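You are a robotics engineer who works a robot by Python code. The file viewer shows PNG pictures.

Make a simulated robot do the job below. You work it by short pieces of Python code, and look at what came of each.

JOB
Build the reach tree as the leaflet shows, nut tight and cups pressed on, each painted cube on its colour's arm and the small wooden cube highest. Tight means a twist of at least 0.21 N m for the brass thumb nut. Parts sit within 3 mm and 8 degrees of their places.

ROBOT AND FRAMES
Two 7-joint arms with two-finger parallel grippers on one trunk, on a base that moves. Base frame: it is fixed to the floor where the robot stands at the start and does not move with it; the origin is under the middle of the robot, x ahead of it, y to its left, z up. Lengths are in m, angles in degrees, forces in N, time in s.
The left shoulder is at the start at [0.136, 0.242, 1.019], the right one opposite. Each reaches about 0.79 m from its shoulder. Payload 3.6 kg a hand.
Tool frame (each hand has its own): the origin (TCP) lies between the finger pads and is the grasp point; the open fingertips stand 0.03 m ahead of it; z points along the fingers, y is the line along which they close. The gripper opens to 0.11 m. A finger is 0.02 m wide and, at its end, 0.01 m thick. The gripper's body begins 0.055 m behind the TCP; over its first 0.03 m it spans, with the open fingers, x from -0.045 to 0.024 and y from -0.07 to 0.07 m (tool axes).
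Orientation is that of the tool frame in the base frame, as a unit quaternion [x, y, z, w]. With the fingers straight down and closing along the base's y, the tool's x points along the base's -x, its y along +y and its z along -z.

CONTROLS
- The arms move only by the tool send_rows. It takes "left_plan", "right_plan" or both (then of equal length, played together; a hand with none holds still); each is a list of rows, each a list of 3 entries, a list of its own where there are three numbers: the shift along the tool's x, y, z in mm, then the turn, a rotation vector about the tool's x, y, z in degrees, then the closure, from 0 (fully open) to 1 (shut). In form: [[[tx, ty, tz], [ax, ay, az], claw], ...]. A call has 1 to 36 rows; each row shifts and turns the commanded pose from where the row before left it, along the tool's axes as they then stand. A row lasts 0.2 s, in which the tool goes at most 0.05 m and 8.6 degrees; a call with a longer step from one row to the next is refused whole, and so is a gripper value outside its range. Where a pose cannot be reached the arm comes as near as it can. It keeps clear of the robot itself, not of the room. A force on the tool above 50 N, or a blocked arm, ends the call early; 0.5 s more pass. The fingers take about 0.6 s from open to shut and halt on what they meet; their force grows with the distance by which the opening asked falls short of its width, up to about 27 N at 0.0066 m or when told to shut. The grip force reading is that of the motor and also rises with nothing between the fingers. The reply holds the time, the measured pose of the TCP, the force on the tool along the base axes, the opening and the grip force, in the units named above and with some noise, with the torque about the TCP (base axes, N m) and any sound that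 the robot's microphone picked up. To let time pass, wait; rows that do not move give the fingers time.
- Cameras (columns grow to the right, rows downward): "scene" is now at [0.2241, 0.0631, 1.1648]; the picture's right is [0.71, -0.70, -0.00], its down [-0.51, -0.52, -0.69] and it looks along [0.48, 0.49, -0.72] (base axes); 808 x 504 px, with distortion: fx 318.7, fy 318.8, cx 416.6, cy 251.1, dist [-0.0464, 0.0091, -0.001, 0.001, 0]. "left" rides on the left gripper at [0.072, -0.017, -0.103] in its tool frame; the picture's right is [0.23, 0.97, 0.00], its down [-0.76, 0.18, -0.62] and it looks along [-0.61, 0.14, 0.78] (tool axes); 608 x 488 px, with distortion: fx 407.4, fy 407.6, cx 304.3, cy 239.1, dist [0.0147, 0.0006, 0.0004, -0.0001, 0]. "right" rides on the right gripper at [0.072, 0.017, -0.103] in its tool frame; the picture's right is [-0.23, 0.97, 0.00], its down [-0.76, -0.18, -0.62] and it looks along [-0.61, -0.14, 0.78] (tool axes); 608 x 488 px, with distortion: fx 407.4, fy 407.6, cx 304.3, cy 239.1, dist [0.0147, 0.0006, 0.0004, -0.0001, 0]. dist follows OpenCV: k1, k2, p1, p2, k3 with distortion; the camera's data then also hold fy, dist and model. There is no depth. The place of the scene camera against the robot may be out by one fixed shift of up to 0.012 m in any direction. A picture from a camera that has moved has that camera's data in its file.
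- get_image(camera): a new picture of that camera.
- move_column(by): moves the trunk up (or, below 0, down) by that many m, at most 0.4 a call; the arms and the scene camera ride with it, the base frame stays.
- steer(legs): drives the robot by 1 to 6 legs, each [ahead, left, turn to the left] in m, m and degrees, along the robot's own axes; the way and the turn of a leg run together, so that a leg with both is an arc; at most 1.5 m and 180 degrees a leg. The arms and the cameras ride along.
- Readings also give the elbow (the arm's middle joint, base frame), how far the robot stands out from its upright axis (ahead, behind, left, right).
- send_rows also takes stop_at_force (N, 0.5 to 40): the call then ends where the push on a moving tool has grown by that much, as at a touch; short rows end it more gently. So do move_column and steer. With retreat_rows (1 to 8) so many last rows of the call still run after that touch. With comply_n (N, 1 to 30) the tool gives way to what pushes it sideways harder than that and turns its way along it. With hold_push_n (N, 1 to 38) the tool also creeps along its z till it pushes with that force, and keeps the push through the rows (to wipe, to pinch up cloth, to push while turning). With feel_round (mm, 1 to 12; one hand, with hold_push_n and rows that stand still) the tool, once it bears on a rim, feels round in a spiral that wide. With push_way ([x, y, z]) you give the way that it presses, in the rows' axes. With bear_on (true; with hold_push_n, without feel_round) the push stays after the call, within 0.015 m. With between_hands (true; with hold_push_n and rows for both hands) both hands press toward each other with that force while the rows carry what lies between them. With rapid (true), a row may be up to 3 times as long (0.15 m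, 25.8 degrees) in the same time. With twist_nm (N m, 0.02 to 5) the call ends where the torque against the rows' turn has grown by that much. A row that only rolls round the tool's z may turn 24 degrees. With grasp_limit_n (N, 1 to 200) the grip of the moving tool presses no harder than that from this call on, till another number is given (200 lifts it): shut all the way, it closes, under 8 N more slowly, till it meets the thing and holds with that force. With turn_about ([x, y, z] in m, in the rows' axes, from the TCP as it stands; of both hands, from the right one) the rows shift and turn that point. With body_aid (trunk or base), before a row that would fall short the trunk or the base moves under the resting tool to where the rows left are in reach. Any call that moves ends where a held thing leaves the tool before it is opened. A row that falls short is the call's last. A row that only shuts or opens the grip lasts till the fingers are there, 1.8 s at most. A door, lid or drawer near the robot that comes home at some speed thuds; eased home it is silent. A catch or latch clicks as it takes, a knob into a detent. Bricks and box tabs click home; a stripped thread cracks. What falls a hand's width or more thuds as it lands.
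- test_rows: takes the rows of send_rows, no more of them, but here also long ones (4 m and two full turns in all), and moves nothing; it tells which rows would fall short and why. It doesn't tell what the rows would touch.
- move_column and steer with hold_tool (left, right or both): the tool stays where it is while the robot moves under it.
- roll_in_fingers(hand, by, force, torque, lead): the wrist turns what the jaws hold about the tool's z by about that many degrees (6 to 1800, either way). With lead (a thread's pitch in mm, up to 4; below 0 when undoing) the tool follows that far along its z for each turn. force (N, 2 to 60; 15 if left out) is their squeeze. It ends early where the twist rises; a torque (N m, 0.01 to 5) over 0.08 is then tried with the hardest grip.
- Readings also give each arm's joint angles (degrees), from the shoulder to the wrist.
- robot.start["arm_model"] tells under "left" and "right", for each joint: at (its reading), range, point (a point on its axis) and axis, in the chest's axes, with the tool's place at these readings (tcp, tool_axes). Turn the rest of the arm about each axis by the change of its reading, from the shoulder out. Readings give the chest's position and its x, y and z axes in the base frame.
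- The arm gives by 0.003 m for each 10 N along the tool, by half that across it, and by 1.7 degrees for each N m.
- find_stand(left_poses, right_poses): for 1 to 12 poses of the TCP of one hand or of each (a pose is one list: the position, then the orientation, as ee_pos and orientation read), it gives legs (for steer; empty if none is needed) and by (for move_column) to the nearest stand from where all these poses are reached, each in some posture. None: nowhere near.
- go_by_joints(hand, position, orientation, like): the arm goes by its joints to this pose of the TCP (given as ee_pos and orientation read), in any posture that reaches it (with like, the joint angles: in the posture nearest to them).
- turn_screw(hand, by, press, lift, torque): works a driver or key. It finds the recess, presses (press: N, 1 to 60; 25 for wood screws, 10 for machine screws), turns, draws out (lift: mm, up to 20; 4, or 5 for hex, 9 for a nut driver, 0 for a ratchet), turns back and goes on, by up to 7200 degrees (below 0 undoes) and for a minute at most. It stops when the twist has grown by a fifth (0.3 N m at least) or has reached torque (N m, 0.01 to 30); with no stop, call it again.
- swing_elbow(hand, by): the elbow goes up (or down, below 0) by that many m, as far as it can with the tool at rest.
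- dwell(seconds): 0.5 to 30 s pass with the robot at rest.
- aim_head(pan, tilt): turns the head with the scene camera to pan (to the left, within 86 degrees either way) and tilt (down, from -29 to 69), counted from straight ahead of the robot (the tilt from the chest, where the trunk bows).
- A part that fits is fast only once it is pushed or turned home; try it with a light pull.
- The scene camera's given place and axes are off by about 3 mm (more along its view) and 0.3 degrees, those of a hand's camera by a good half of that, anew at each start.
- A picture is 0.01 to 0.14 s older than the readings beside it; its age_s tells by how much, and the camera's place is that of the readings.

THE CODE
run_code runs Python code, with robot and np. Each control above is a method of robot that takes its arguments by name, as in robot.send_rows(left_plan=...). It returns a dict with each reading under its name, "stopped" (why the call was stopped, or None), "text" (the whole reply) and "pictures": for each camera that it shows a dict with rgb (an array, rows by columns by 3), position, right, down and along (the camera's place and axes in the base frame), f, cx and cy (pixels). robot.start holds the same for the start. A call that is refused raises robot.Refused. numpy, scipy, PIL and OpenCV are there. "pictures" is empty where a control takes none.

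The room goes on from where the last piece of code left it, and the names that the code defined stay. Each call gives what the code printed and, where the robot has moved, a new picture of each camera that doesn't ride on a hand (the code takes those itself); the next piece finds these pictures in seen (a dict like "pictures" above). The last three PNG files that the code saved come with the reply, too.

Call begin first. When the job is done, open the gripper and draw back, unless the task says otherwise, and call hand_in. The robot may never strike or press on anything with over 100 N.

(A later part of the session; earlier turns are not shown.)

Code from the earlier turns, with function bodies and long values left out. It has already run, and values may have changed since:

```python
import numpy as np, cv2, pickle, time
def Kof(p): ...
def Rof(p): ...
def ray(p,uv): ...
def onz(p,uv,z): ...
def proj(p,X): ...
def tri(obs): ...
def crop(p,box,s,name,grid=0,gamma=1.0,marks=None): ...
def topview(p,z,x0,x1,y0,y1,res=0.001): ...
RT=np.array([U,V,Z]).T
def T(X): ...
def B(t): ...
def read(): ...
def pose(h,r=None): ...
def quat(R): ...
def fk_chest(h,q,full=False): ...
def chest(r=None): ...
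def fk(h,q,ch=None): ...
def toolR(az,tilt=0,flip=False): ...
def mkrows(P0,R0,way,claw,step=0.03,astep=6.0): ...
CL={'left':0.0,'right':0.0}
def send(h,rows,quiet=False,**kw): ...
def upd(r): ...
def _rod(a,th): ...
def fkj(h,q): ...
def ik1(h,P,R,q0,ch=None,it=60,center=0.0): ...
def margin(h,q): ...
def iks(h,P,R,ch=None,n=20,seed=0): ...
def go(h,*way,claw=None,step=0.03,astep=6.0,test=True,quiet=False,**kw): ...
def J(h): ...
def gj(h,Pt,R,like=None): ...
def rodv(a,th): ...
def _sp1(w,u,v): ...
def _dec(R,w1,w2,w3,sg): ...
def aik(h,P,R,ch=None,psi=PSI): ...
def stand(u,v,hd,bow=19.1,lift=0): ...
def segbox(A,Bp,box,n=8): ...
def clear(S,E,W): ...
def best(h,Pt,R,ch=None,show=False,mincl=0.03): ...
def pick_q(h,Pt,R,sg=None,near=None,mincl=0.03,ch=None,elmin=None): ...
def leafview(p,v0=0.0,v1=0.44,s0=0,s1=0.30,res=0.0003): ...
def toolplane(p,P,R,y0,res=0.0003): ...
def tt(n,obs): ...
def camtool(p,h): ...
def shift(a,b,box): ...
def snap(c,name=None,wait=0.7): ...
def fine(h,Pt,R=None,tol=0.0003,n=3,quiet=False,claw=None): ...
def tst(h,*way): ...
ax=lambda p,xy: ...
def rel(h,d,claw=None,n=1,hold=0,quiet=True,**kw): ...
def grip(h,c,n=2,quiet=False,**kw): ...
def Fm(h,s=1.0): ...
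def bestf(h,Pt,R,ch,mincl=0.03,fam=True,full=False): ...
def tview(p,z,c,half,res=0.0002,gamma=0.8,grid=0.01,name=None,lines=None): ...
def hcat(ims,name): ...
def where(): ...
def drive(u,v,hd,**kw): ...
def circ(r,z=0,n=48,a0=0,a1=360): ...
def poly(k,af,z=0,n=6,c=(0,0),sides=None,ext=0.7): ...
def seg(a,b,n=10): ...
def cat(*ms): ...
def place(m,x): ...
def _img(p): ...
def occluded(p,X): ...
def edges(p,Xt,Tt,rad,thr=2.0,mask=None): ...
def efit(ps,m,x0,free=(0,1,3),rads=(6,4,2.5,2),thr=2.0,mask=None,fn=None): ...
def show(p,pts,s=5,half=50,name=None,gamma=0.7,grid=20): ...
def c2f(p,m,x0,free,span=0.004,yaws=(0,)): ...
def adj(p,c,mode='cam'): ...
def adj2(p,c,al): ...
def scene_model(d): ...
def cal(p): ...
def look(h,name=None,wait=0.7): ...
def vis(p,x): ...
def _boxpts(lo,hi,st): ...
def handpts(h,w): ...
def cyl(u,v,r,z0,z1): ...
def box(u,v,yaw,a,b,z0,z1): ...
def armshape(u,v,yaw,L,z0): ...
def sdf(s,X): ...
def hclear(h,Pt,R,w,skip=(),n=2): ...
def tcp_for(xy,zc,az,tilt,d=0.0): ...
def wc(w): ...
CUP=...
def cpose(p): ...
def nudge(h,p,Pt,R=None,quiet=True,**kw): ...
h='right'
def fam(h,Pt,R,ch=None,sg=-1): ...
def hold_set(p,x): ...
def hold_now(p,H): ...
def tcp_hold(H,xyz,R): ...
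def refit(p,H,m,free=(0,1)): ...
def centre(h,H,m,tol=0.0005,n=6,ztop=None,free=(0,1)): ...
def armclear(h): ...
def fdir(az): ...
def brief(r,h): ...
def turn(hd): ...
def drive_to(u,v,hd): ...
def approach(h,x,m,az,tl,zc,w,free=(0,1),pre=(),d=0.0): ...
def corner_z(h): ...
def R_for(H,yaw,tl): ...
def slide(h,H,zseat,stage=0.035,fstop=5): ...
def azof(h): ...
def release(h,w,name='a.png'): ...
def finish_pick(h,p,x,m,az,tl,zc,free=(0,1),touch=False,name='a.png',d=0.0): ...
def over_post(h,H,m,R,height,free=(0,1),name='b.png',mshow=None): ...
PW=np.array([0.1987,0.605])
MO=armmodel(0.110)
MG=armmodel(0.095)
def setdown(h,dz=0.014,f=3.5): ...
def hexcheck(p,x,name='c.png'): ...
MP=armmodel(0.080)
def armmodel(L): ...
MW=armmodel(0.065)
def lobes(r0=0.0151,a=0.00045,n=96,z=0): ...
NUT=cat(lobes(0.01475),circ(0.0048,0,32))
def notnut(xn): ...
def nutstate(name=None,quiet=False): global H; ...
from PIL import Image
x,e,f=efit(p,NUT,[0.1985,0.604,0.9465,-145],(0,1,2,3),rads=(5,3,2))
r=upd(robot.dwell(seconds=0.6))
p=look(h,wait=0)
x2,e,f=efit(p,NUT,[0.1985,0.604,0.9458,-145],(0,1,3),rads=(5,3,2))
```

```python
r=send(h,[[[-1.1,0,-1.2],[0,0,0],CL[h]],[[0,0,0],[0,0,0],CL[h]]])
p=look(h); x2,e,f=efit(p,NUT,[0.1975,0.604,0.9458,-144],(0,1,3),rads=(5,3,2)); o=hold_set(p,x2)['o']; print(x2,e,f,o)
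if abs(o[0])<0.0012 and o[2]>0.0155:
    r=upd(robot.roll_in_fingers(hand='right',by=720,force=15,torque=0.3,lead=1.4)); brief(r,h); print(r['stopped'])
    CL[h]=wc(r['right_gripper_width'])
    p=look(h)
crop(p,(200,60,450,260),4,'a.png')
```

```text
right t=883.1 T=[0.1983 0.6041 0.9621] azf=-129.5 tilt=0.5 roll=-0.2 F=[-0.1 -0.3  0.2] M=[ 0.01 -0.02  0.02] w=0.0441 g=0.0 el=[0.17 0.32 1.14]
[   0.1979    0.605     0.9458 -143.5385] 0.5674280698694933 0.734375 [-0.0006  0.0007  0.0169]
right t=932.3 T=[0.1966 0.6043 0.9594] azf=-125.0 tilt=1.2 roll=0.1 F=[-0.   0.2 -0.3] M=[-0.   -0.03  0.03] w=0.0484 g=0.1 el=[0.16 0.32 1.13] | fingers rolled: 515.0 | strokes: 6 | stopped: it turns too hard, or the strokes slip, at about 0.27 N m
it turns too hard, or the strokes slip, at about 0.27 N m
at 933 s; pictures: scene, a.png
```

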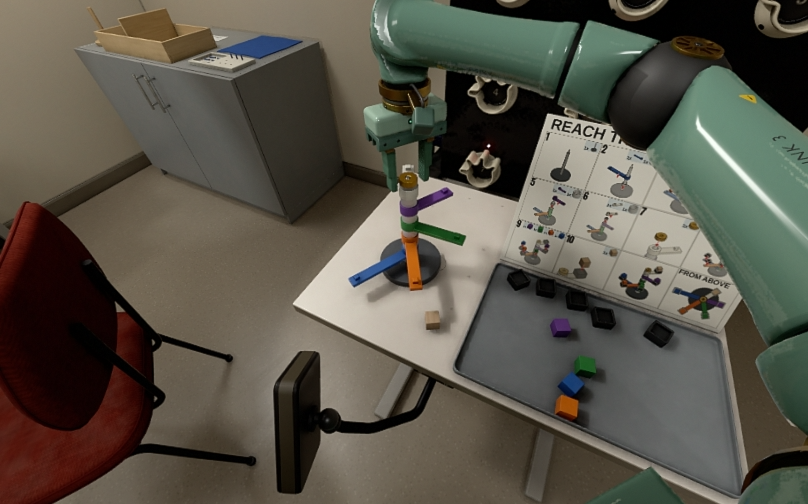

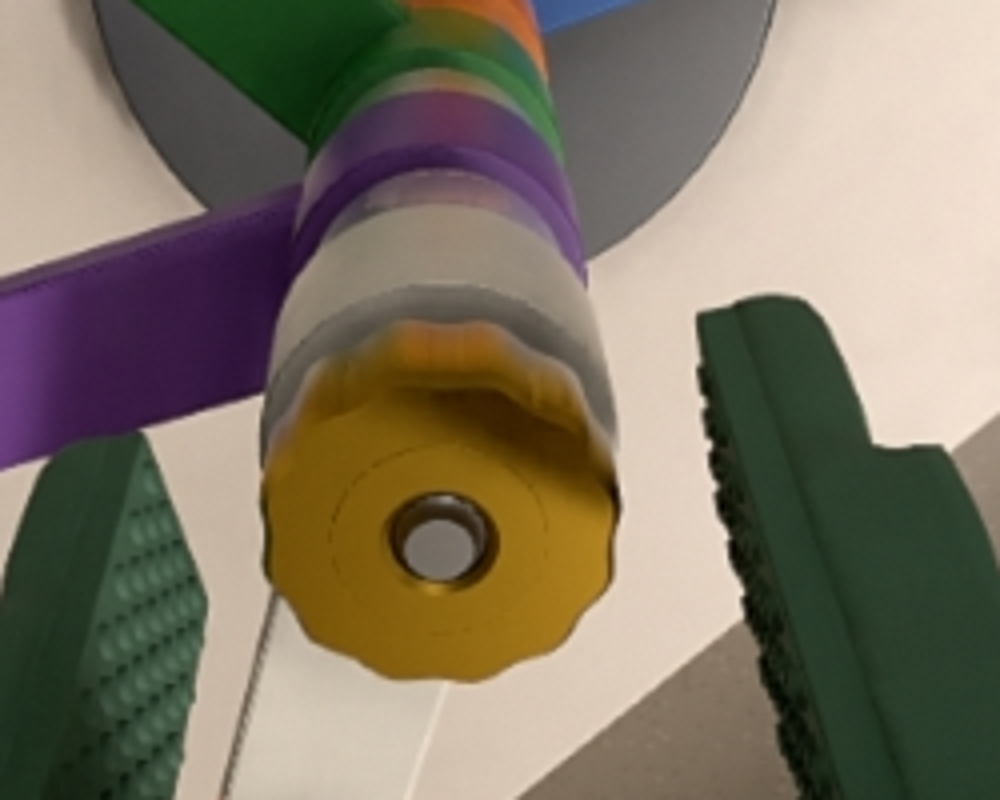

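```python
x2,e,f=efit(p,NUT,[0.1975,0.604,0.9440,-155],(0,1,2,3),rads=(5,3,2)); o=hold_set(p,x2)['o']; print(x2,e,f,o)
for nm,m,z,yaw in [('white',MW,0.927,32),('purple',MP,0.889,332),('green',MG,0.851,272),('orange',MO,0.813,212)]:
    xh,e,f=efit(p,m,[0.198,0.605,z,yaw],(0,1,3),rads=(6,4,2),mask=notnut(x2)); print(nm,xh,e,f)
Image.fromarray(p['rgb']).save('b.png')
```

```text
[   0.1972    0.6051    0.9435 -154.8347] 0.7439420191584433 0.71875 [0.     0.0008 0.0164]
white [ 0.1978  0.6052  0.927  32.9225] 0.2951113414399777 0.1574074074074074
purple [  0.1977   0.605    0.889  329.8509] 0.5195471435857548 0.23148148148148148
green [  0.1966   0.6037   0.851  273.9551] 1.1511281364983788 0.2777777777777778
orange [  0.1977   0.6053   0.813  209.8918] 1.2718630490585956 0.25925925925925924
at 933 s; pictures: b.png
```

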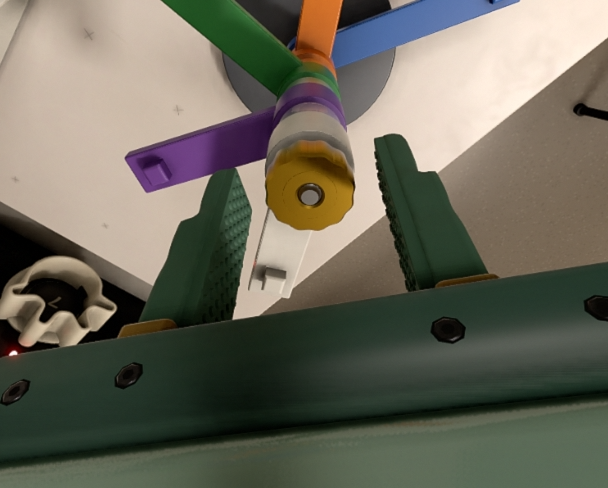

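```python
def Mm(h,n=6):
    a=[];F=[]
    for i in range(n):
        r=upd(robot.dwell(seconds=0.5)); a.append(np.array(r[h+'_ft_torque'])@RT); F.append(np.array(r[h+'_mean force'])@RT)
    return np.mean(a,0),np.mean(F,0),r
r=send(h,[[[0,0,0],[0,0.7,0],CL[h]],[[0,0,0],[0,0,0],CL[h]]],turn_about=[0,0,0.022])
M0,F0,r=Mm(h); print(M0,F0)
p=look(h,wait=0); x2,e,f=efit(p,NUT,x2,(0,1,3),rads=(5,3,2)); o=hold_set(p,x2)['o']; print(x2,e,f,o)
brief(r,h)
```

```text
right t=933.8 T=[0.1966 0.6043 0.9599] azf=-125.0 tilt=1.9 roll=-0.1 F=[-0.1 -0.  -0.3] M=[0.02 0.   0.  ] w=0.0484 g=0.1 el=[0.17 0.32 1.13]
[0.0036 0.0038 0.0117] [ 0.0712 -0.1233  0.0267]
[   0.1977    0.6053    0.9435 -154.8015] 0.6207613494875682 0.71875 [-0.0005  0.0008  0.0175]
right t=936.9 T=[0.1988 0.6049 0.9598] azf=-125.0 tilt=1.9 roll=-0.1 F=[-0.1 -0.1 -0. ] M=[0.   0.01 0.02] w=0.0484 g=0.1 el=[0.17 0.32 1.13]
at 937 s; pictures: scene
```

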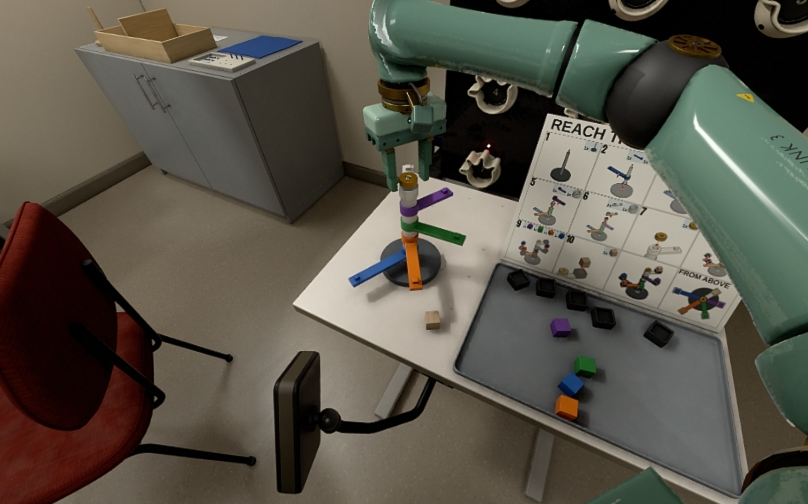

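```python
r=send(h,[[[0,0,0],[0,-1.8,0],CL[h]],[[0,0,0],[0,0,0],CL[h]]],turn_about=[0,0,0.022])
p=look(h); x2,e,f=efit(p,NUT,x2,(0,1,3),rads=(5,3,2)); o=hold_set(p,x2)['o']; print(x2,e,f,o)
if abs(o[0])<0.0015 and abs(o[1]-0.0005)<0.001 and o[2]>0.0145:
    grip(h,1.0,n=4,grasp_limit_n=200)
    M1,F1,r=Mm(h,4); print(M1,F1)
    p=look(h,wait=0)
crop(p,(200,60,450,260),4,'a.png')
```

```text
right t=937.4 T=[0.1974 0.6027 0.9599] azf=-125.0 tilt=-0.1 roll=0.1 F=[ 0.2  0.7 -0.3] M=[-0.    0.02  0.  ] w=0.0484 g=0.0 el=[0.17 0.32 1.13]
[   0.1978    0.6044    0.9435 -154.6495] 0.6973534682145489 0.7265625 [-0.0007  0.0004  0.0172]
right t=939.2 T=[0.1977 0.6031 0.9594] azf=-124.7 tilt=0.2 roll=-0.0 F=[ 1.2 -0.5  0.1] M=[ 0.01 -0.04  0.07] w=0.0304 g=26.7 el=[0.17 0.32 1.13]
[-0.0113 -0.0361  0.06  ] [ 2.3088 -0.8697  0.07  ]
at 941 s; pictures: scene, a.png
```

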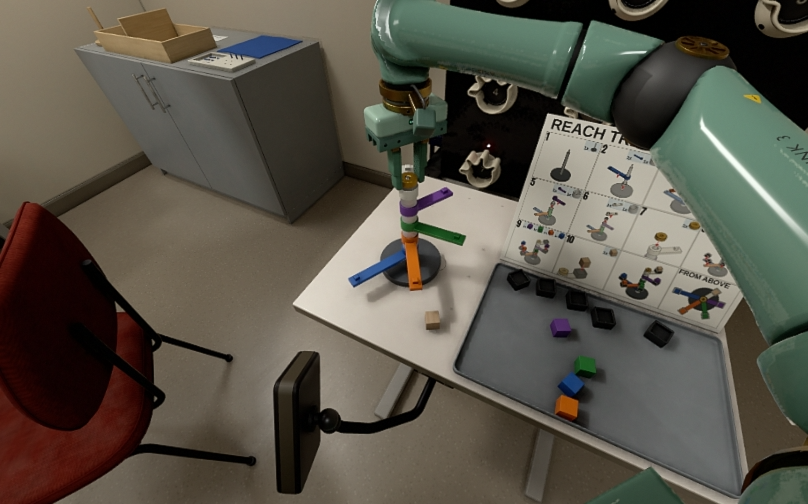

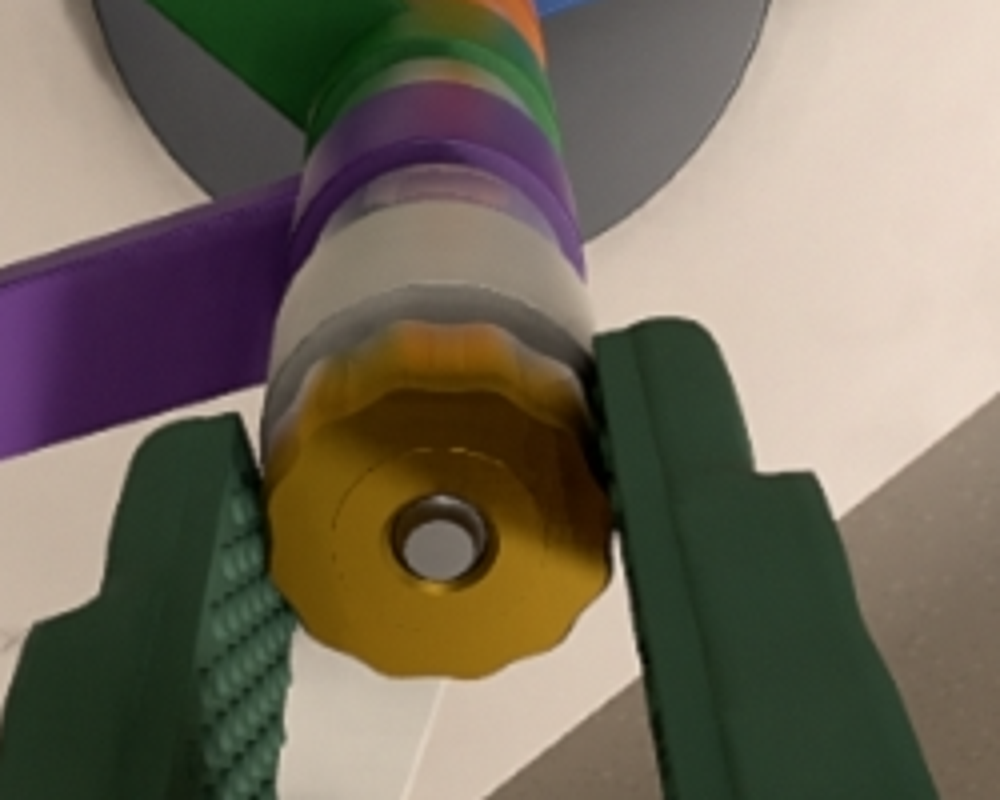

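```python
def ang():
    global x2
    p=look(h,wait=0); x2,e,f=efit(p,NUT,x2,(0,1,3),rads=(3,2,1.5))
    xh,e,f=efit(p,MP,[0.198,0.605,0.889,330],(0,1,3),rads=(6,4,2),mask=notnut(x2))
    return round(x2[3],2),round(xh[3],2)
print(ang())
for k in range(12):
    r=send(h,[[[0,0,0],[0,0,1.0],1.0],[[0,0,0],[0,0,0],1.0]],quiet=True)
    M,F,r=Mm(h,3); a=ang()
    print(k,'Mz',round(M[2]-M0[2],3),np.round(F,1),a,'az',round(azof(pose(h)[1]),1) if 0 else '',r['right_gripper_width'],[l for l in r['text'].split('\n') if 'sound' in l or 'heard' in l])
    if M[2]-M0[2]>0.31 or a[1]<327.5: break
brief(r,h)
```

```text
(np.float64(-154.26), np.float64(330.17))
0 Mz 0.088 [-0.8 -2.5  0. ] (np.float64(-155.08), np.float64(330.24)) az  0.0304 []
1 Mz 0.102 [-0.7 -1.9  1.4] (np.float64(-156.21), np.float64(330.09)) az  0.0304 []
2 Mz 0.115 [-1.  -1.5  1.3] (np.float64(-157.06), np.float64(330.15)) az  0.0304 []
3 Mz 0.122 [-1.6 -2.  -0. ] (np.float64(-158.17), np.float64(330.07)) az  0.0304 []
4 Mz 0.108 [-1.2 -2.   1.4] (np.float64(-158.95), np.float64(330.08)) az  0.0304 []
5 Mz 0.122 [-0.9 -1.7  1.4] (np.float64(-160.22), np.float64(330.37)) az  0.0304 []
6 Mz 0.105 [-1.3 -2.   1.2] (np.float64(-160.83), np.float64(330.04)) az  0.0304 []
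7 Mz 0.092 [-1.  -2.   1.4] (np.float64(-162.05), np.float64(330.04)) az  0.0304 []
8 Mz 0.105 [-1.4 -2.  -0. ] (np.float64(-162.88), np.float64(329.97)) az  0.0304 []
9 Mz 0.118 [-1.6 -2.2  0.1] (np.float64(-164.02), np.float64(329.78)) az  0.0304 []
10 Mz 0.285 [-1.5 -2.2  0.1] (np.float64(-164.42), np.float64(328.1)) az  0.0304 []
11 Mz 0.395 [-0.5 -1.5  1.4] (np.float64(-164.55), np.float64(330.1)) az  0.0301 []
right t=965.3 T=[0.198  0.6039 0.96  ] azf=-136.1 tilt=0.2 roll=-0.0 F=[-0.2 -1.5  1.5] M=[ 0.03 -0.01  0.39] w=0.0301 g=26.9 el=[0.17 0.32 1.14]
at 965 s; pictures: scene
```

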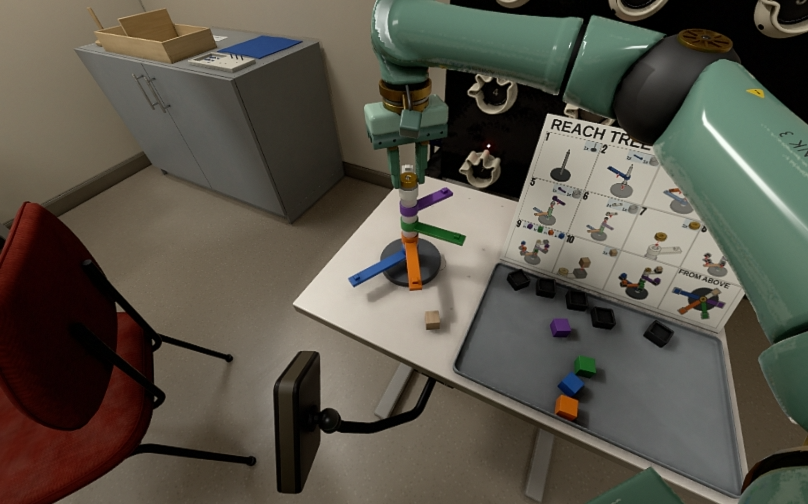

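```python
p=look(h,wait=0); crop(p,(200,60,450,260),4,'a.png')
s=snap('scene',wait=0) if 0 else seen['scene']
uv=proj(s,B(np.array([[*PW,0.93]])))[0]
crop(s,(int(uv[0]-35),int(uv[1]-35),int(uv[0]+35),int(uv[1]+35)),10,'b.png')
for nm,m,z,yaw in [('white',MW,0.927,32),('purple',MP,0.889,330),('green',MG,0.851,272),('orange',MO,0.813,212)]:
    xh,e,f=efit(p,m,[0.198,0.605,z,yaw],(0,1,3),rads=(6,4,2),mask=notnut(x2)); print(nm,xh,e,f)
M,F,r=Mm(h,4); print(M,F)
```

```text
white [ 0.1984  0.6044  0.927  33.0399] 0.23525405748525488 0.12962962962962962
purple [  0.1978   0.6042   0.889  330.1106] 0.74404230579828 0.25925925925925924
green [  0.1986   0.6051   0.851  272.3597] 0.844349818026338 0.3333333333333333
orange [  0.1983   0.6045   0.813  212.7426] 0.7665626618461264 0.3148148148148148
[ 0.0202 -0.0039  0.3825] [-0.2792 -1.2849  1.7225]
at 967 s; pictures: scene, a.png, b.png
```

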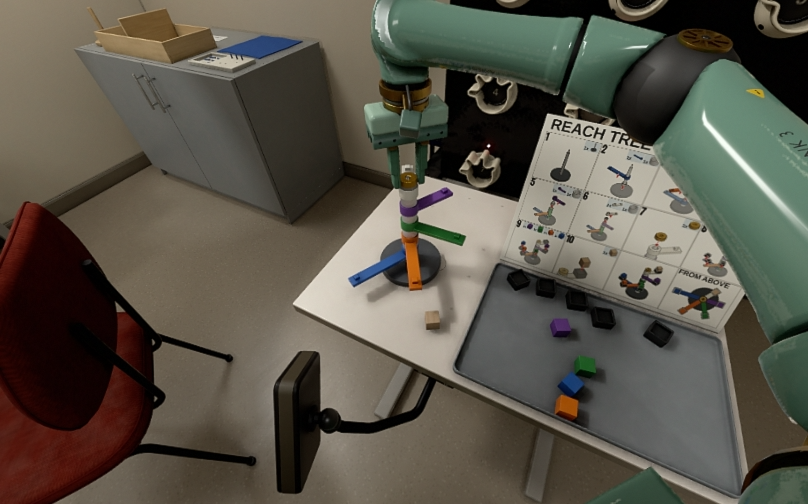

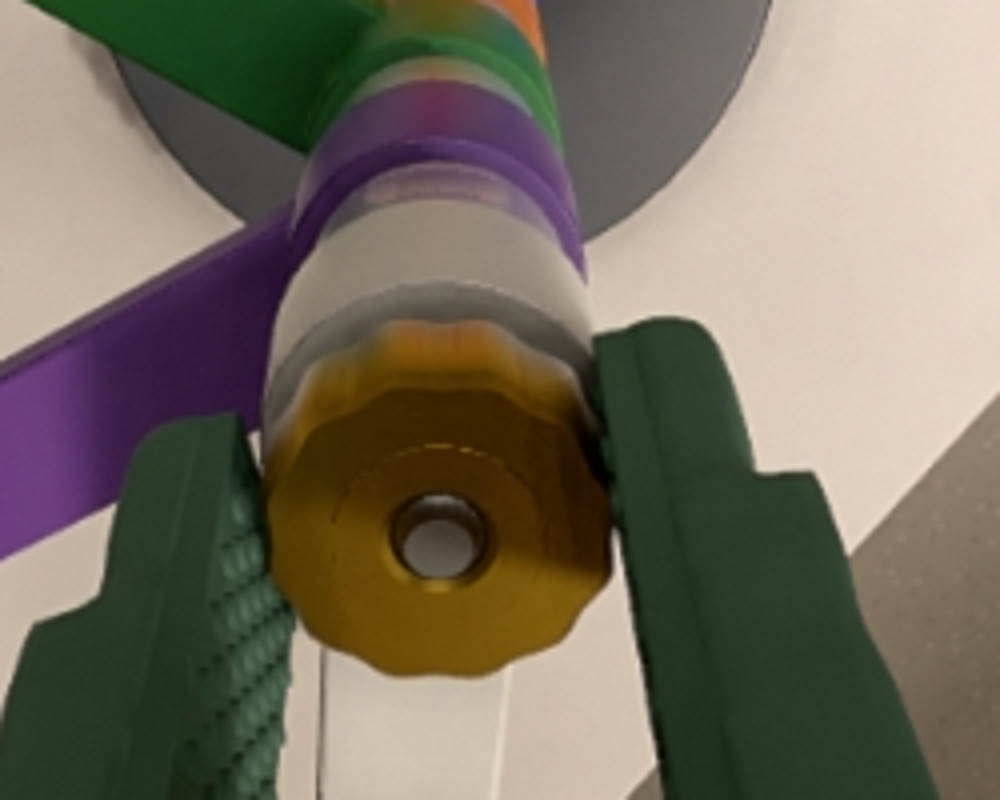

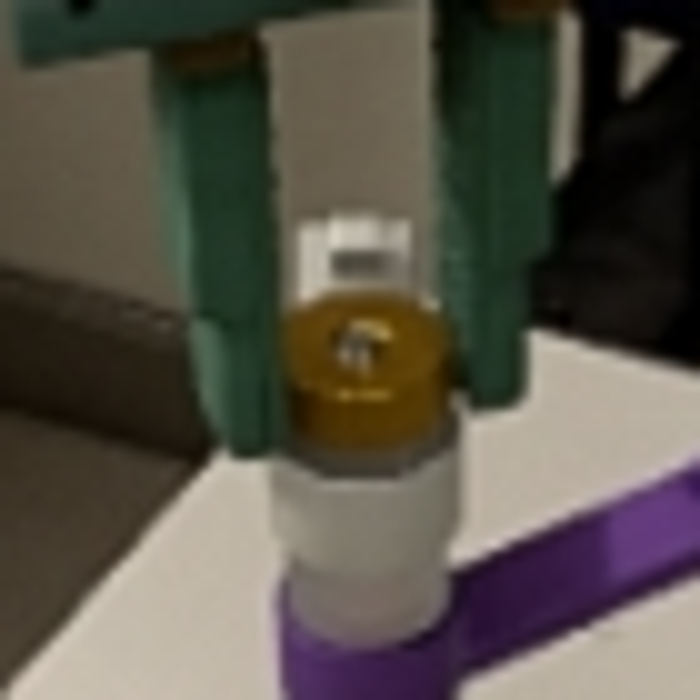

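```python
for k in range(10):
    r=send(h,[[[0,0,0],[0,0,-0.5],1.0],[[0,0,0],[0,0,0],1.0]],quiet=True)
    M,F,r=Mm(h,3); a=ang()
    print(k,'Mz',round(M[2]-M0[2],3),np.round(F,1),a,r['right_gripper_width'])
    if M[2]-M0[2]<-0.12 or a[0]>-163.3: break
brief(r,h)
```

```text
0 Mz 0.032 [-1.9  0.9  1.2] (np.float64(-164.63), np.float64(330.25)) 0.0301
1 Mz 0.008 [-2.4  1.3  1.2] (np.float64(-164.55), np.float64(328.33)) 0.0301
2 Mz -0.062 [-1.1 -2.2  1.2] (np.float64(-163.75), np.float64(328.59)) 0.0301
3 Mz -0.062 [1.1 2.6 1.5] (np.float64(-163.35), np.float64(328.7)) 0.0301
4 Mz -0.048 [2.3 0.4 2.1] (np.float64(-162.81), np.float64(328.98)) 0.0301
right t=977.4 T=[0.198  0.6039 0.96  ] azf=-134.4 tilt=0.1 roll=0.1 F=[2.4 0.7 2.1] M=[ 0.01 -0.03 -0.04] w=0.0301 g=26.9 el=[0.18 0.32 1.14]
at 977 s; pictures: scene
```

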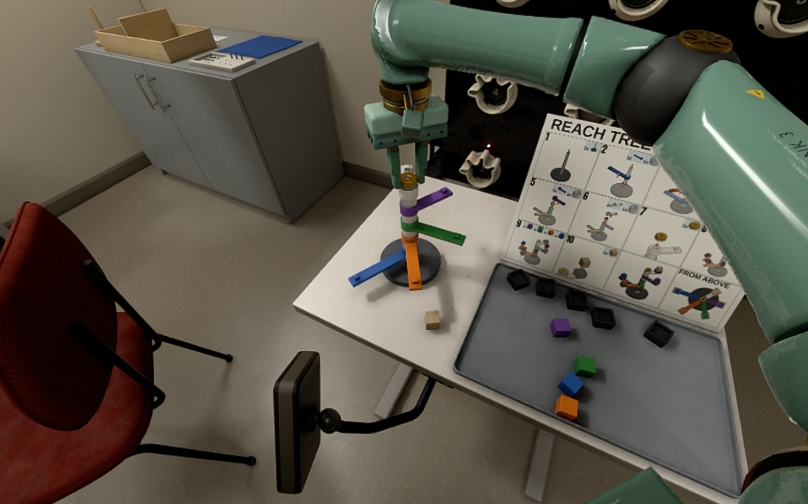

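```python
def ang():
    global x2
    p=look(h,wait=0); x2,e,f=efit(p,NUT,x2,(0,1,3),rads=(3,2,1.5))
    xg,e,f=efit(p,MG,[0.198,0.605,0.851,272.4],(0,1,3),rads=(5,3,2),mask=notnut(x2))
    xo,e,f=efit(p,MO,[0.198,0.605,0.813,212.7],(0,1,3),rads=(5,3,2),mask=notnut(x2))
    xw,e,f=efit(p,MW,[0.198,0.605,0.927,33],(0,1,3),rads=(5,3,2),mask=notnut(x2))
    return np.round([x2[3],xw[3],xg[3],xo[3]],2)
def azf(r):
    Rt=RT.T@pose(h,r)[1]; return round(np.degrees(np.arctan2(Rt[0,1],-Rt[1,1])),2)
for k in range(14):
    r=send(h,[[[0,0,0],[0,0,0.5],1.0],[[0,0,0],[0,0,0],1.0]],quiet=True); m0=r[h+'_ft_torque'][2]
    M,F,r=Mm(h,3); a=ang()
    print(k,m0,'Mz',round(M[2]-M0[2],3),np.round(F,1),a,azf(r),r['right_gripper_width'])
    if M[2]-M0[2]>0.38: break
brief(r,h)
```

```text
0 0.14 Mz 0.082 [-0.8 -2.1  1.2] [-163.32   29.02  272.05  211.59] -134.7 0.0301
1 0.19 Mz 0.062 [-1.1 -1.7  1.3] [-163.63   28.66  272.04  210.82] -135.2 0.0301
2 0.11 Mz 0.068 [-1.2 -1.7  1.3] [-164.1    28.64  271.99  213.09] -135.52 0.0301
3 0.11 Mz 0.048 [2.1 0.3 2. ] [-164.54   33.72  270.68  211.01] -135.94 0.0301
4 0.21 Mz 0.198 [2.8 0.2 2. ] [-164.64   33.6   270.49  210.4 ] -136.19 0.0301
5 0.41 Mz 0.385 [2.1 2.8 2.1] [-164.6    33.58  272.04  209.96] -136.28 0.0301
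right t=989.5 T=[0.198  0.6039 0.96  ] azf=-136.3 tilt=-0.0 roll=0.0 F=[2.3 3.  2.4] M=[-0.02 -0.07  0.36] w=0.0301 g=27.2 el=[0.17 0.32 1.14]
at 990 s; pictures: scene
```

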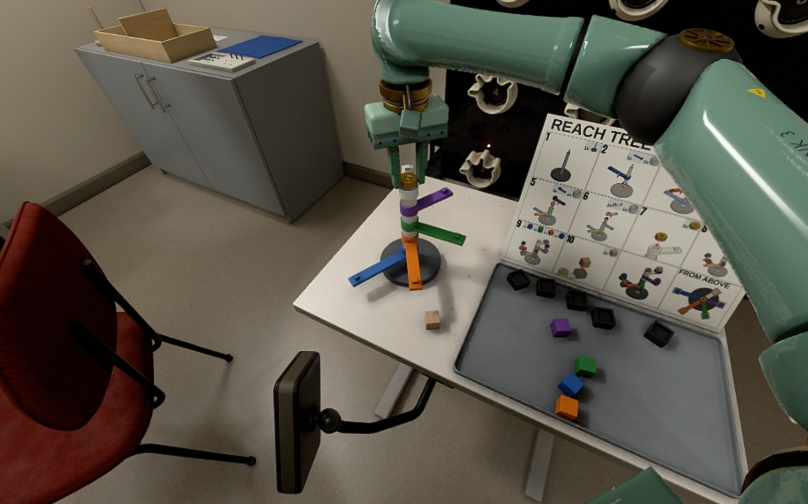

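```python
r=send(h,[[[0,0,0],[0,0,-0.5],1.0],[[0,0,0],[0,0,0],1.0]],quiet=True)
M,F,r=Mm(h,3); print('Mz',round(M[2]-M0[2],3),ang(),azf(r))
r=send(h,[[[0,0,0],[0,0,-0.6],1.0]]*8,twist_nm=0.24)
print(r['text'].split('head pan')[-1]); 
M,F,r=Mm(h,2); print('Mz',round(M[2]-M0[2],3),ang(),azf(r))
```

```text
Mz 0.278 [-164.64   33.89  271.98  210.36] -136.28
right t=994.2 T=[0.1981 0.6039 0.96  ] azf=-132.4 tilt=0.2 roll=0.3 F=[-0.9 -2.1  1. ] M=[ 0.02  0.01 -0.17] w=0.0301 g=26.8 el=[0.17 0.31 1.13]
, tilt: [-19.9, 48.0]
Mz -0.087 [-160.53   30.64  273.37  212.17] -132.09
at 995 s; pictures: scene
```

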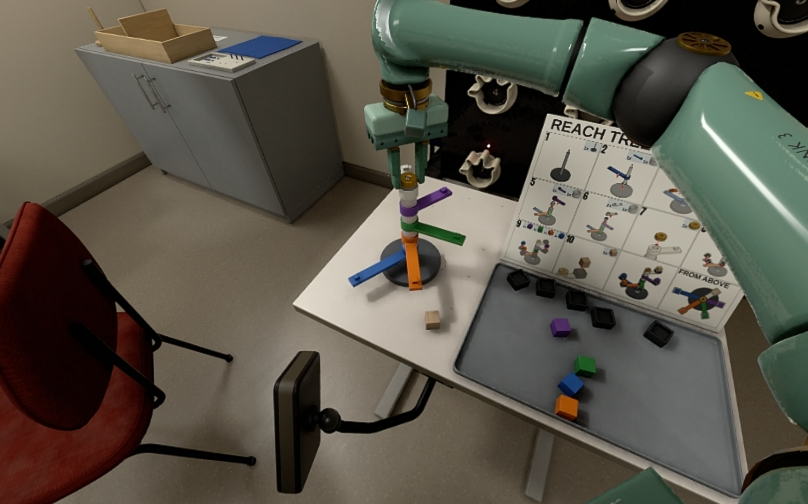

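```python
def probe(step,n,tw):
    M,F,r=Mm(h,2); a0=azf(r); m0=M[2]-M0[2]
    r=send(h,[[[0,0,0],[0,0,step],1.0]]*n,twist_nm=tw,quiet=True); m1=r[h+'_ft_torque'][2]; a1=azf(r); st=r['stopped']; t1=r['t']
    M,F,r=Mm(h,2)
    print(f'step {step} n {n} tw {tw}: M0 {m0:.2f} az {a0}->{a1} Mend {m1} Mlater {M[2]-M0[2]:.2f}',ang()[0],st, np.round(F,1))
probe(-2,4,0.12)
probe(-2,4,0.2)
```

```text
right t=997.0 T=[0.198  0.6038 0.96  ] azf=-131.5 tilt=0.0 roll=0.2 F=[-0.8 -2.4  0.6] M=[0.01 0.04 0.06] w=0.0301 g=27.5 el=[0.17 0.31 1.13] | stopped in row 2 (right hand): the torque grew by the amount asked
step -2 n 4 tw 0.12: M0 -0.05 az -132.09->-131.51 Mend 0.06 Mlater 0.05 -160.14 stopped in row 2 (right hand): the torque grew by the amount asked; the commanded pose is now the measured one [-0.9 -1.8  1.3]
right t=999.9 T=[0.1981 0.6039 0.96  ] azf=-130.0 tilt=0.3 roll=0.2 F=[-1.5 -1.8 -0.2] M=[ 0.01 -0.06  0.08] w=0.0301 g=27.0 el=[0.17 0.32 1.14] | stopped in row 3 (right hand): the torque grew by the amount asked
step -2 n 4 tw 0.2: M0 0.04 az -131.58->-129.95 Mend 0.08 Mlater 0.08 -158.73 stopped in row 3 (right hand): the torque grew by the amount asked; the commanded pose is now the measured one [-1.6 -2.  -0.1]
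at 1001 s; pictures: scene
```

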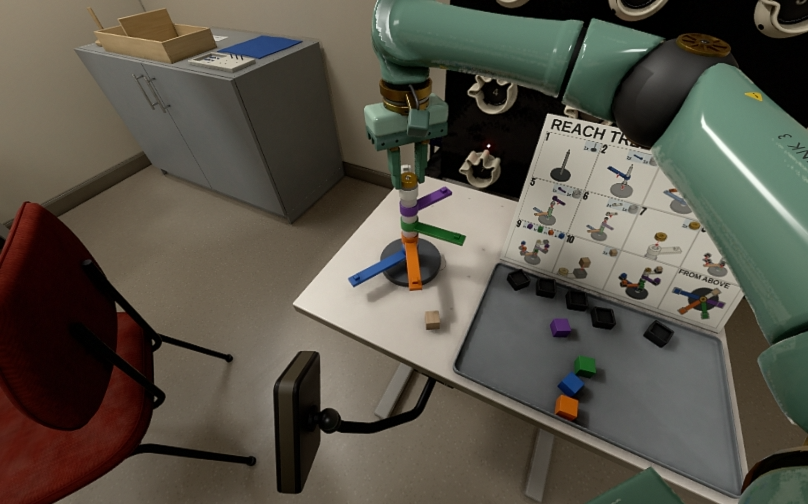

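```python
probe(-2,4,0.32)
probe(-2,4,0.42)
```

```text
step -2 n 4 tw 0.32: M0 0.06 az -130.11->-122.54 Mend -0.17 Mlater -0.05 -151.34 None [ 2.  -0.5 -0.1]
step -2 n 4 tw 0.42: M0 -0.04 az -122.22->-114.76 Mend -0.16 Mlater -0.09 -143.84 None [ 2.2 -0.   2.2]
at 1008 s; pictures: scene
```

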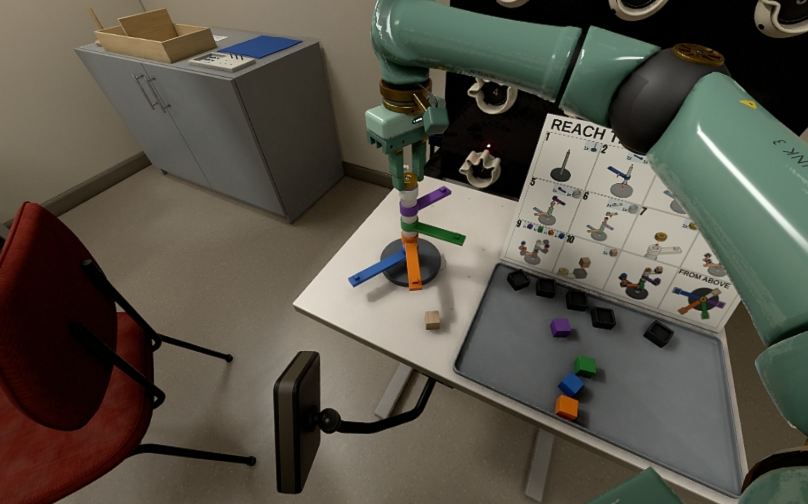

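```python
probe(2,3,0.16)
probe(2,3,0.21)
if azf(None)>-128: probe(2,3,0.26)
```

```text
right t=1009.5 T=[0.1982 0.6038 0.9601] azf=-115.3 tilt=0.2 roll=0.4 F=[-1.  -1.9  1.1] M=[ 0.01  0.   -0.11] w=0.0301 g=27.0 el=[0.17 0.31 1.13] | stopped in row 2 (right hand): the torque grew by the amount asked
step 2 n 3 tw 0.16: M0 -0.06 az -114.51->-115.33 Mend -0.11 Mlater -0.05 -143.77 stopped in row 2 (right hand): the torque grew by the amount asked; the commanded pose is now the measured one [-0.9 -2.2  1.3]
right t=1012.3 T=[0.1982 0.6038 0.9601] azf=-116.9 tilt=0.2 roll=0.4 F=[-1.  -1.9  1.3] M=[ 0.    0.03 -0.03] w=0.0301 g=26.8 el=[0.17 0.31 1.13] | stopped in row 3 (right hand): the torque grew by the amount asked
step 2 n 3 tw 0.21: M0 -0.04 az -115.16->-116.95 Mend -0.03 Mlater -0.05 -145.62 stopped in row 3 (right hand): the torque grew by the amount asked; the commanded pose is now the measured one [-1.2 -1.6  1.3]
step 2 n 3 tw 0.26: M0 -0.04 az -116.78->-122.22 Mend 0.26 Mlater 0.05 -151.16 None [-1.8 -2.2 -0.1]
at 1017 s; pictures: scene
```

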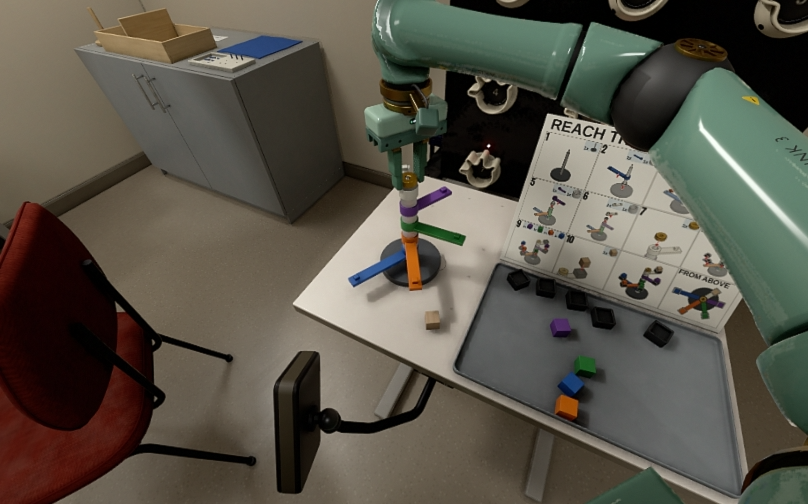

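```python
probe(2,3,0.4)
probe(1.9,3,0.4)
for k in range(14):
    r=send(h,[[[0,0,0],[0,0,0.5],1.0],[[0,0,0],[0,0,0],1.0]],quiet=True); m0=r[h+'_ft_torque'][2]
    M,F,r=Mm(h,3); a=ang()
    print(k,m0,'Mz',round(M[2]-M0[2],3),np.round(F,1),a,azf(r),r['right_gripper_width'])
    if M[2]-M0[2]>0.32: break
brief(r,h)
```

```text
step 2 n 3 tw 0.4: M0 0.05 az -122.7->-128.24 Mend 0.28 Mlater 0.06 -157.31 None [-2.5  1.5  0.2]
step 1.9 n 3 tw 0.4: M0 0.07 az -128.65->-133.81 Mend 0.23 Mlater 0.07 -162.58 None [-1.9 -2.4 -0. ]
0 0.12 Mz 0.058 [-2.1 -1.7  0.1] [-163.43   33.96  272.28  213.41] -134.7 0.0301
1 0.08 Mz 0.065 [-2.3 -1.8 -0. ] [-163.89   28.41  272.03  212.95] -135.2 0.0301
2 0.19 Mz 0.068 [-2.  -1.9  0.4] [-164.47   33.39  272.2   212.73] -135.78 0.0301
3 0.22 Mz 0.232 [-1.9 -2.   0.1] [-164.6    33.44  272.16  212.98] -135.94 0.0301
4 0.41 Mz 0.372 [-1.5 -2.  -0.2] [-164.78   33.18  271.97  212.74] -136.35 0.0301
right t=1033.1 T=[0.1982 0.6039 0.96  ] azf=-136.3 tilt=0.3 roll=0.4 F=[-1.4 -2.2  0.3] M=[0.04 0.02 0.39] w=0.0301 g=26.9 el=[0.17 0.32 1.14]
at 1033 s; pictures: scene
```

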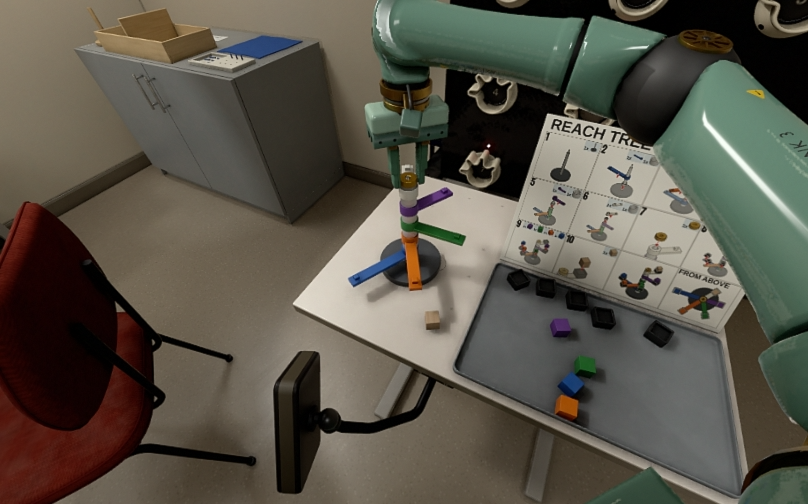

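```python
grip(h,wc(0.05),n=4)
robot.dwell(seconds=2.0); print(ang())
p=look(h,wait=0); crop(p,(200,60,450,260),4,'a.png')
NUTX=x2.copy()
rel(h,[0,0,0.06],n=3,quiet=False)
p=look(h); Image.fromarray(p['rgb']).save('b.png')
xn,e,f=efit(p,NUT,x2,(0,1,3),rads=(4,3,2)); print(xn,e,f)
print(J(h))
```

```text
right t=1034.3 T=[0.1985 0.6034 0.9601] azf=-136.9 tilt=0.4 roll=0.4 F=[-0.3 -0.2 -0.4] M=[ 0.02 -0.01  0.  ] w=0.0507 g=0.0 el=[0.17 0.31 1.14]
[-164.56   33.65  272.26  213.25]
right t=1037.4 T=[0.1975 0.6036 1.0201] azf=-136.8 tilt=0.3 roll=0.5 F=[-0.1  0.   0.7] M=[0.   0.01 0.  ] w=0.0507 g=0.1 el=[0.16 0.32 1.18]
[   0.1974    0.6049    0.9435 -164.6385] 0.7444242006329542 0.8046875
[ 116.9   23.5  -94.7   65.5  141.7 -118.3   84.4]
at 1038 s; pictures: scene, a.png, b.png
```

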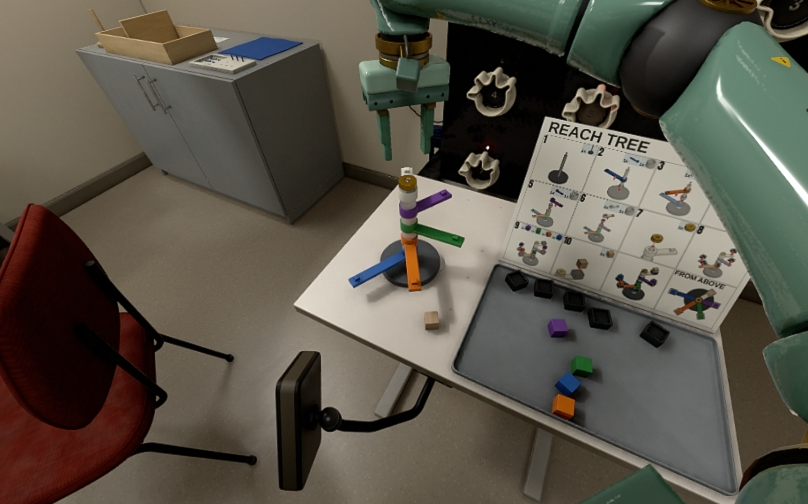

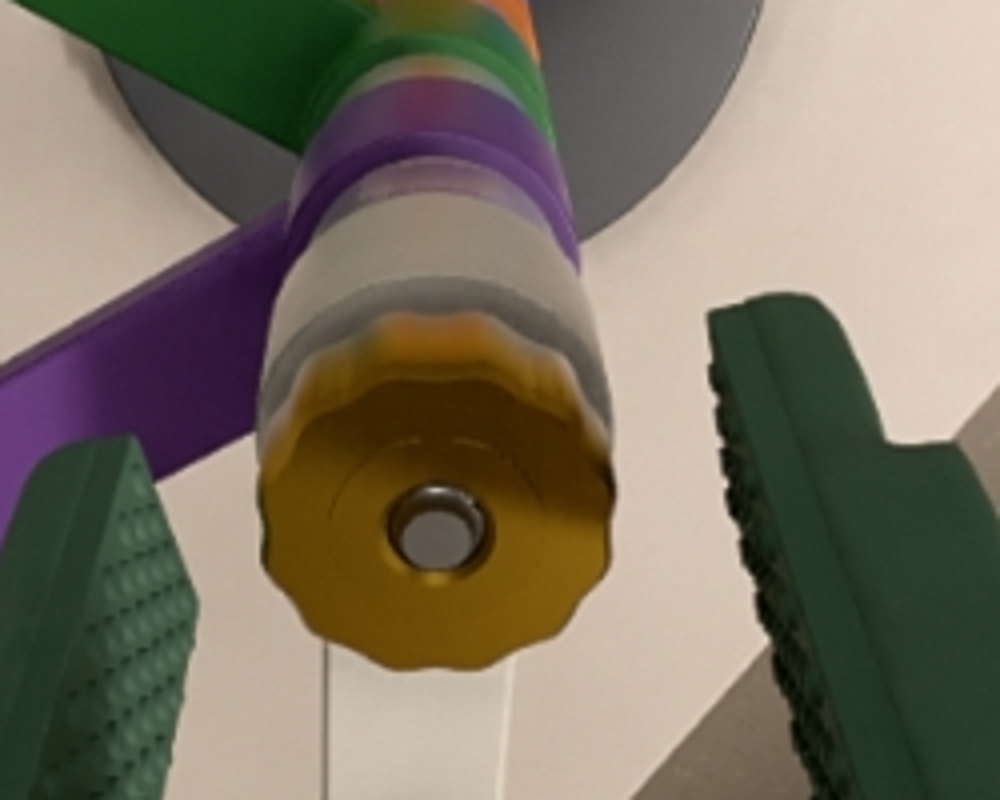

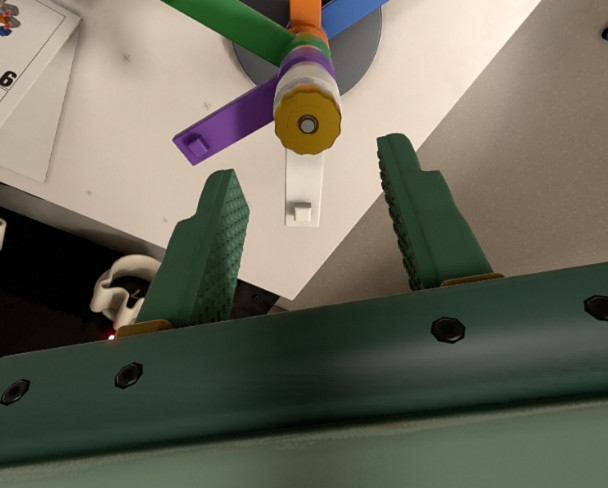

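```python
ARM={'white':(33.3,0.065,0.907),'purple':(330.2,0.080,0.869),'green':(272.2,0.095,0.831),'orange':(212.7,0.110,0.793),'blue':(152,0.125,0.755)}
PW=np.array([0.198,0.6048])
def studxy(k): a,L,z=ARM[k]; return PW+L*np.array([np.cos(np.radians(a)),np.sin(np.radians(a))])
def bq(Pt,R,ch=None,mincl=0.03):
    try:
        Q,mg,E,Wr,S=aik(h,B(np.array(Pt)),R,ch); cl=clear(S,E,Wr)
        k=np.where((Q[:,5]<0)&(Q[:,0]>15)&(Q[:,2]<10)&(Q[:,1]<100)&(cl>mincl))[0]
        if not len(k): return None
        i=k[mg[k].argmax()]; return (np.round(Q[i]).astype(int).tolist(),round(mg[i]))
    except Exception as e: return None
for k in ARM:
    a,L,z=ARM[k]; Pt=np.r_[studxy(k),z+0.014+0.03]
    print(k,np.round(Pt,3))
    for da in (0,90,180,270):
        R=toolR(a+da,0,True); print('   ',da,bq(Pt,R),hclear(h,Pt,R,0.032,skip=('t'+k,)))
for c,x in CUP.items():
    print(c)
    for da in (0,90,180,270):
        R=toolR(x[2]+da,0,True); Pt=np.r_[x[:2],0.758]
        print('   ',x[2]+da,[bq(Pt,R,stand(-0.356,0.279,hd,13.1,0.074)) for hd in (5,25)],hclear(h,Pt,R,0.042,skip=(c,)))
```

```text
white [0.252 0.64  0.951]
    0 ([105, 12, -86, 37, 126, -116, -104], 35) [(44.6, 'fing', 'stack'), (46.5, 'fing', 'post')]
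    90 ([114, 10, -116, 37, 148, -103, 157], 15) [(27.8, 'fing', 'post'), (27.9, 'fing', 'stack')]
    180 ([105, 12, -86, 37, 126, -116, 76], 35) [(44.6, 'fing', 'stack'), (46.5, 'fing', 'post')]
    270 ([105, 12, -86, 37, 126, -116, -14], 35) [(27.8, 'fing', 'post'), (27.9, 'fing', 'stack')]
purple [0.267 0.565 0.913]
    0 ([95, 30, -75, 64, 119, -120, -32], 44) [(35.0, 'fing', 'twhite'), (38.4, 'body', 'post')]
    90 ([95, 30, -75, 64, 119, -120, -122], 44) [(26.3, 'body', 'post'), (26.4, 'fing', 'twhite')]
    180 ([110, 30, -104, 64, 131, -100, 139], 33) [(35.0, 'fing', 'twhite'), (53.1, 'body', 'twhite')]
    270 ([95, 30, -75, 64, 119, -120, 58], 44) [(26.4, 'body', 'post'), (26.4, 'fing', 'twhite')]
green [0.202 0.51  0.875]
    0 ([88, 43, -76, 93, 118, -116, 40], 46) [(33.4, 'body', 'twhite'), (40.9, 'body', 'post')]
    90 ([88, 43, -76, 93, 118, -116, -50], 46) [(13.5, 'body', 'twhite'), (21.3, 'body', 'post')]
    180 ([79, 40, -63, 93, 118, -127, -135], 37) [(22.6, 'cam', 'post'), (38.8, 'cam', 'twhite')]
    270 ([98, 44, -90, 93, 119, -105, 126], 45) [(13.6, 'body', 'twhite'), (21.4, 'body', 'post')]
orange [0.105 0.545 0.837]
    0 ([101, 34, -101, 100, 114, -93, 107], 44) [(48.8, 'body', 'tpurple'), (48.8, 'body', 'twhite')]
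    90 ([101, 34, -101, 100, 114, -93, 17], 44) [(28.7, 'body', 'twhite'), (28.9, 'body', 'tpurple')]
    180 ([101, 34, -101, 100, 114, -93, -73], 44) [(5.7, 'cam', 'twhite'), (7.5, 'cam', 'post')]
    270 ([67, 28, -56, 100, 113, -139, -147], 25) [(28.7, 'body', 'twhite'), (28.9, 'body', 'tpurple')]
blue [0.088 0.663 0.799]
    0 ([108, 5, -124, 66, 130, -73, 149], 23) [(62.0, 'fing', 'base'), (63.6, 'body', 'tgreen')]
    90 ([90, 11, -92, 66, 110, -98, 70], 34) [(43.6, 'body', 'tpurple'), (43.6, 'body', 'twhite')]
    180 ([90, 11, -92, 66, 110, -98, -20], 34) [(3.2, 'cam', 'twhite'), (9.4, 'cam', 'stack')]
    270 ([90, 11, -92, 66, 110, -98, -110], 34) [(43.5, 'body', 'tpurple'), (43.5, 'body', 'twhite')]
cup1
    43 [None, ([84, 26, -88, 74, 104, -94, -121], 49)] [(-10.4, 'cam', 'leaf'), (2.1, 'body', 'leaf')]
    133 [None, ([99, 23, -115, 74, 115, -75, 143], 29)] [(-1.3, 'body', 'leaf'), (1.5, 'fing', 'rim')]
    223 [None, ([84, 26, -88, 74, 104, -94, 59], 49)] [(0.7, 'body', 'leaf'), (2.5, 'fing', 'rim')]
    313 [None, ([84, 26, -88, 74, 104, -94, -31], 49)] [(0.1, 'body', 'leaf'), (1.5, 'fing', 'rim')]
cup2
    18 [([85, -3, -88, 44, 104, -94, -116], 20), ([82, 35, -87, 82, 103, -94, -97], 58)] [(-12.1, 'cam', 'leaf'), (0.1, 'fing', 'cup1')]
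    108 [([88, -4, -97, 44, 111, -90, 152], 19), ([45, -8, 3, 82, 53, -150, 156], 14)] [(-7.0, 'body', 'leaf'), (-3.9, 'fing', 'rim')]
    198 [([85, -4, -88, 44, 104, -94, 64], 19), ([82, 35, -87, 82, 103, -94, 83], 58)] [(0.1, 'fing', 'cup1'), (6.9, 'fing', 'rim')]
    288 [([85, -3, -88, 44, 104, -94, -26], 20), ([82, 35, -87, 82, 103, -94, -7], 58)] [(-7.0, 'body', 'leaf'), (-3.9, 'fing', 'rim')]
cup3
    15 [([85, 10, -90, 60, 104, -95, -110], 33), ([85, 45, -93, 90, 103, -89, -97], 54)] [(-11.0, 'cam', 'leaf'), (5.5, 'fing', 'cup4')]
    105 [([101, 5, -123, 60, 126, -72, 152], 20), ([113, 35, -137, 90, 116, -58, 163], 9)] [(-5.5, 'body', 'leaf'), (-1.5, 'fing', 'rim')]
    195 [([85, 10, -90, 60, 104, -95, 70], 33), ([85, 45, -93, 90, 103, -89, 83], 54)] [(5.5, 'fing', 'cup4'), (7.4, 'fing', 'cup2')]
    285 [([85, 10, -90, 60, 104, -95, -20], 33), ([85, 45, -93, 90, 103, -89, -7], 54)] [(-5.0, 'body', 'leaf'), (-1.5, 'fing', 'rim')]
cup4
    14 [([85, 21, -91, 75, 104, -94, -105], 44), ([89, 55, -101, 100, 102, -83, -97], 44)] [(-2.5, 'cam', 'leaf'), (5.2, 'fing', 'cup3')]
    104 [([105, 14, -126, 75, 121, -67, 155], 17), ([114, 46, -137, 100, 108, -59, 167], 5)] [(14.6, 'body', 'leaf'), (17.0, 'fing', 'cup3')]
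    194 [([85, 21, -91, 75, 104, -94, 75], 44), ([89, 55, -101, 100, 102, -83, 83], 44)] [(5.2, 'fing', 'cup3'), (33.7, 'body', 'leaf')]
    284 [([85, 21, -91, 75, 104, -94, -15], 44), ([89, 55, -101, 100, 102, -83, -7], 44)] [(15.1, 'body', 'leaf'), (17.0, 'fing', 'cup3')]
cup5
    -25 [([83, 34, -87, 81, 103, -94, -74], 57), ([91, 68, -105, 102, 101, -78, -71], 42)] [(0.3, 'cam', 'leaf'), (21.8, 'fing', 'rim')]
    65 [([57, 24, -43, 81, 90, -127, -160], 12), ([27, 36, -4, 102, 96, -144, -152], 20)] [(7.9, 'body', 'leaf'), (11.7, 'fing', 'rim')]
    155 [([83, 34, -87, 81, 103, -94, 106], 57), ([91, 68, -105, 102, 101, -78, 109], 42)] [(21.8, 'fing', 'rim'), (26.0, 'body', 'leaf')]
    245 [([83, 34, -87, 81, 103, -94, 16], 57), ([91, 68, -105, 102, 101, -78, 19], 42)] [(7.1, 'body', 'leaf'), (11.7, 'fing', 'rim')]
at 1038 s; pictures: none, as the robot has not moved
```

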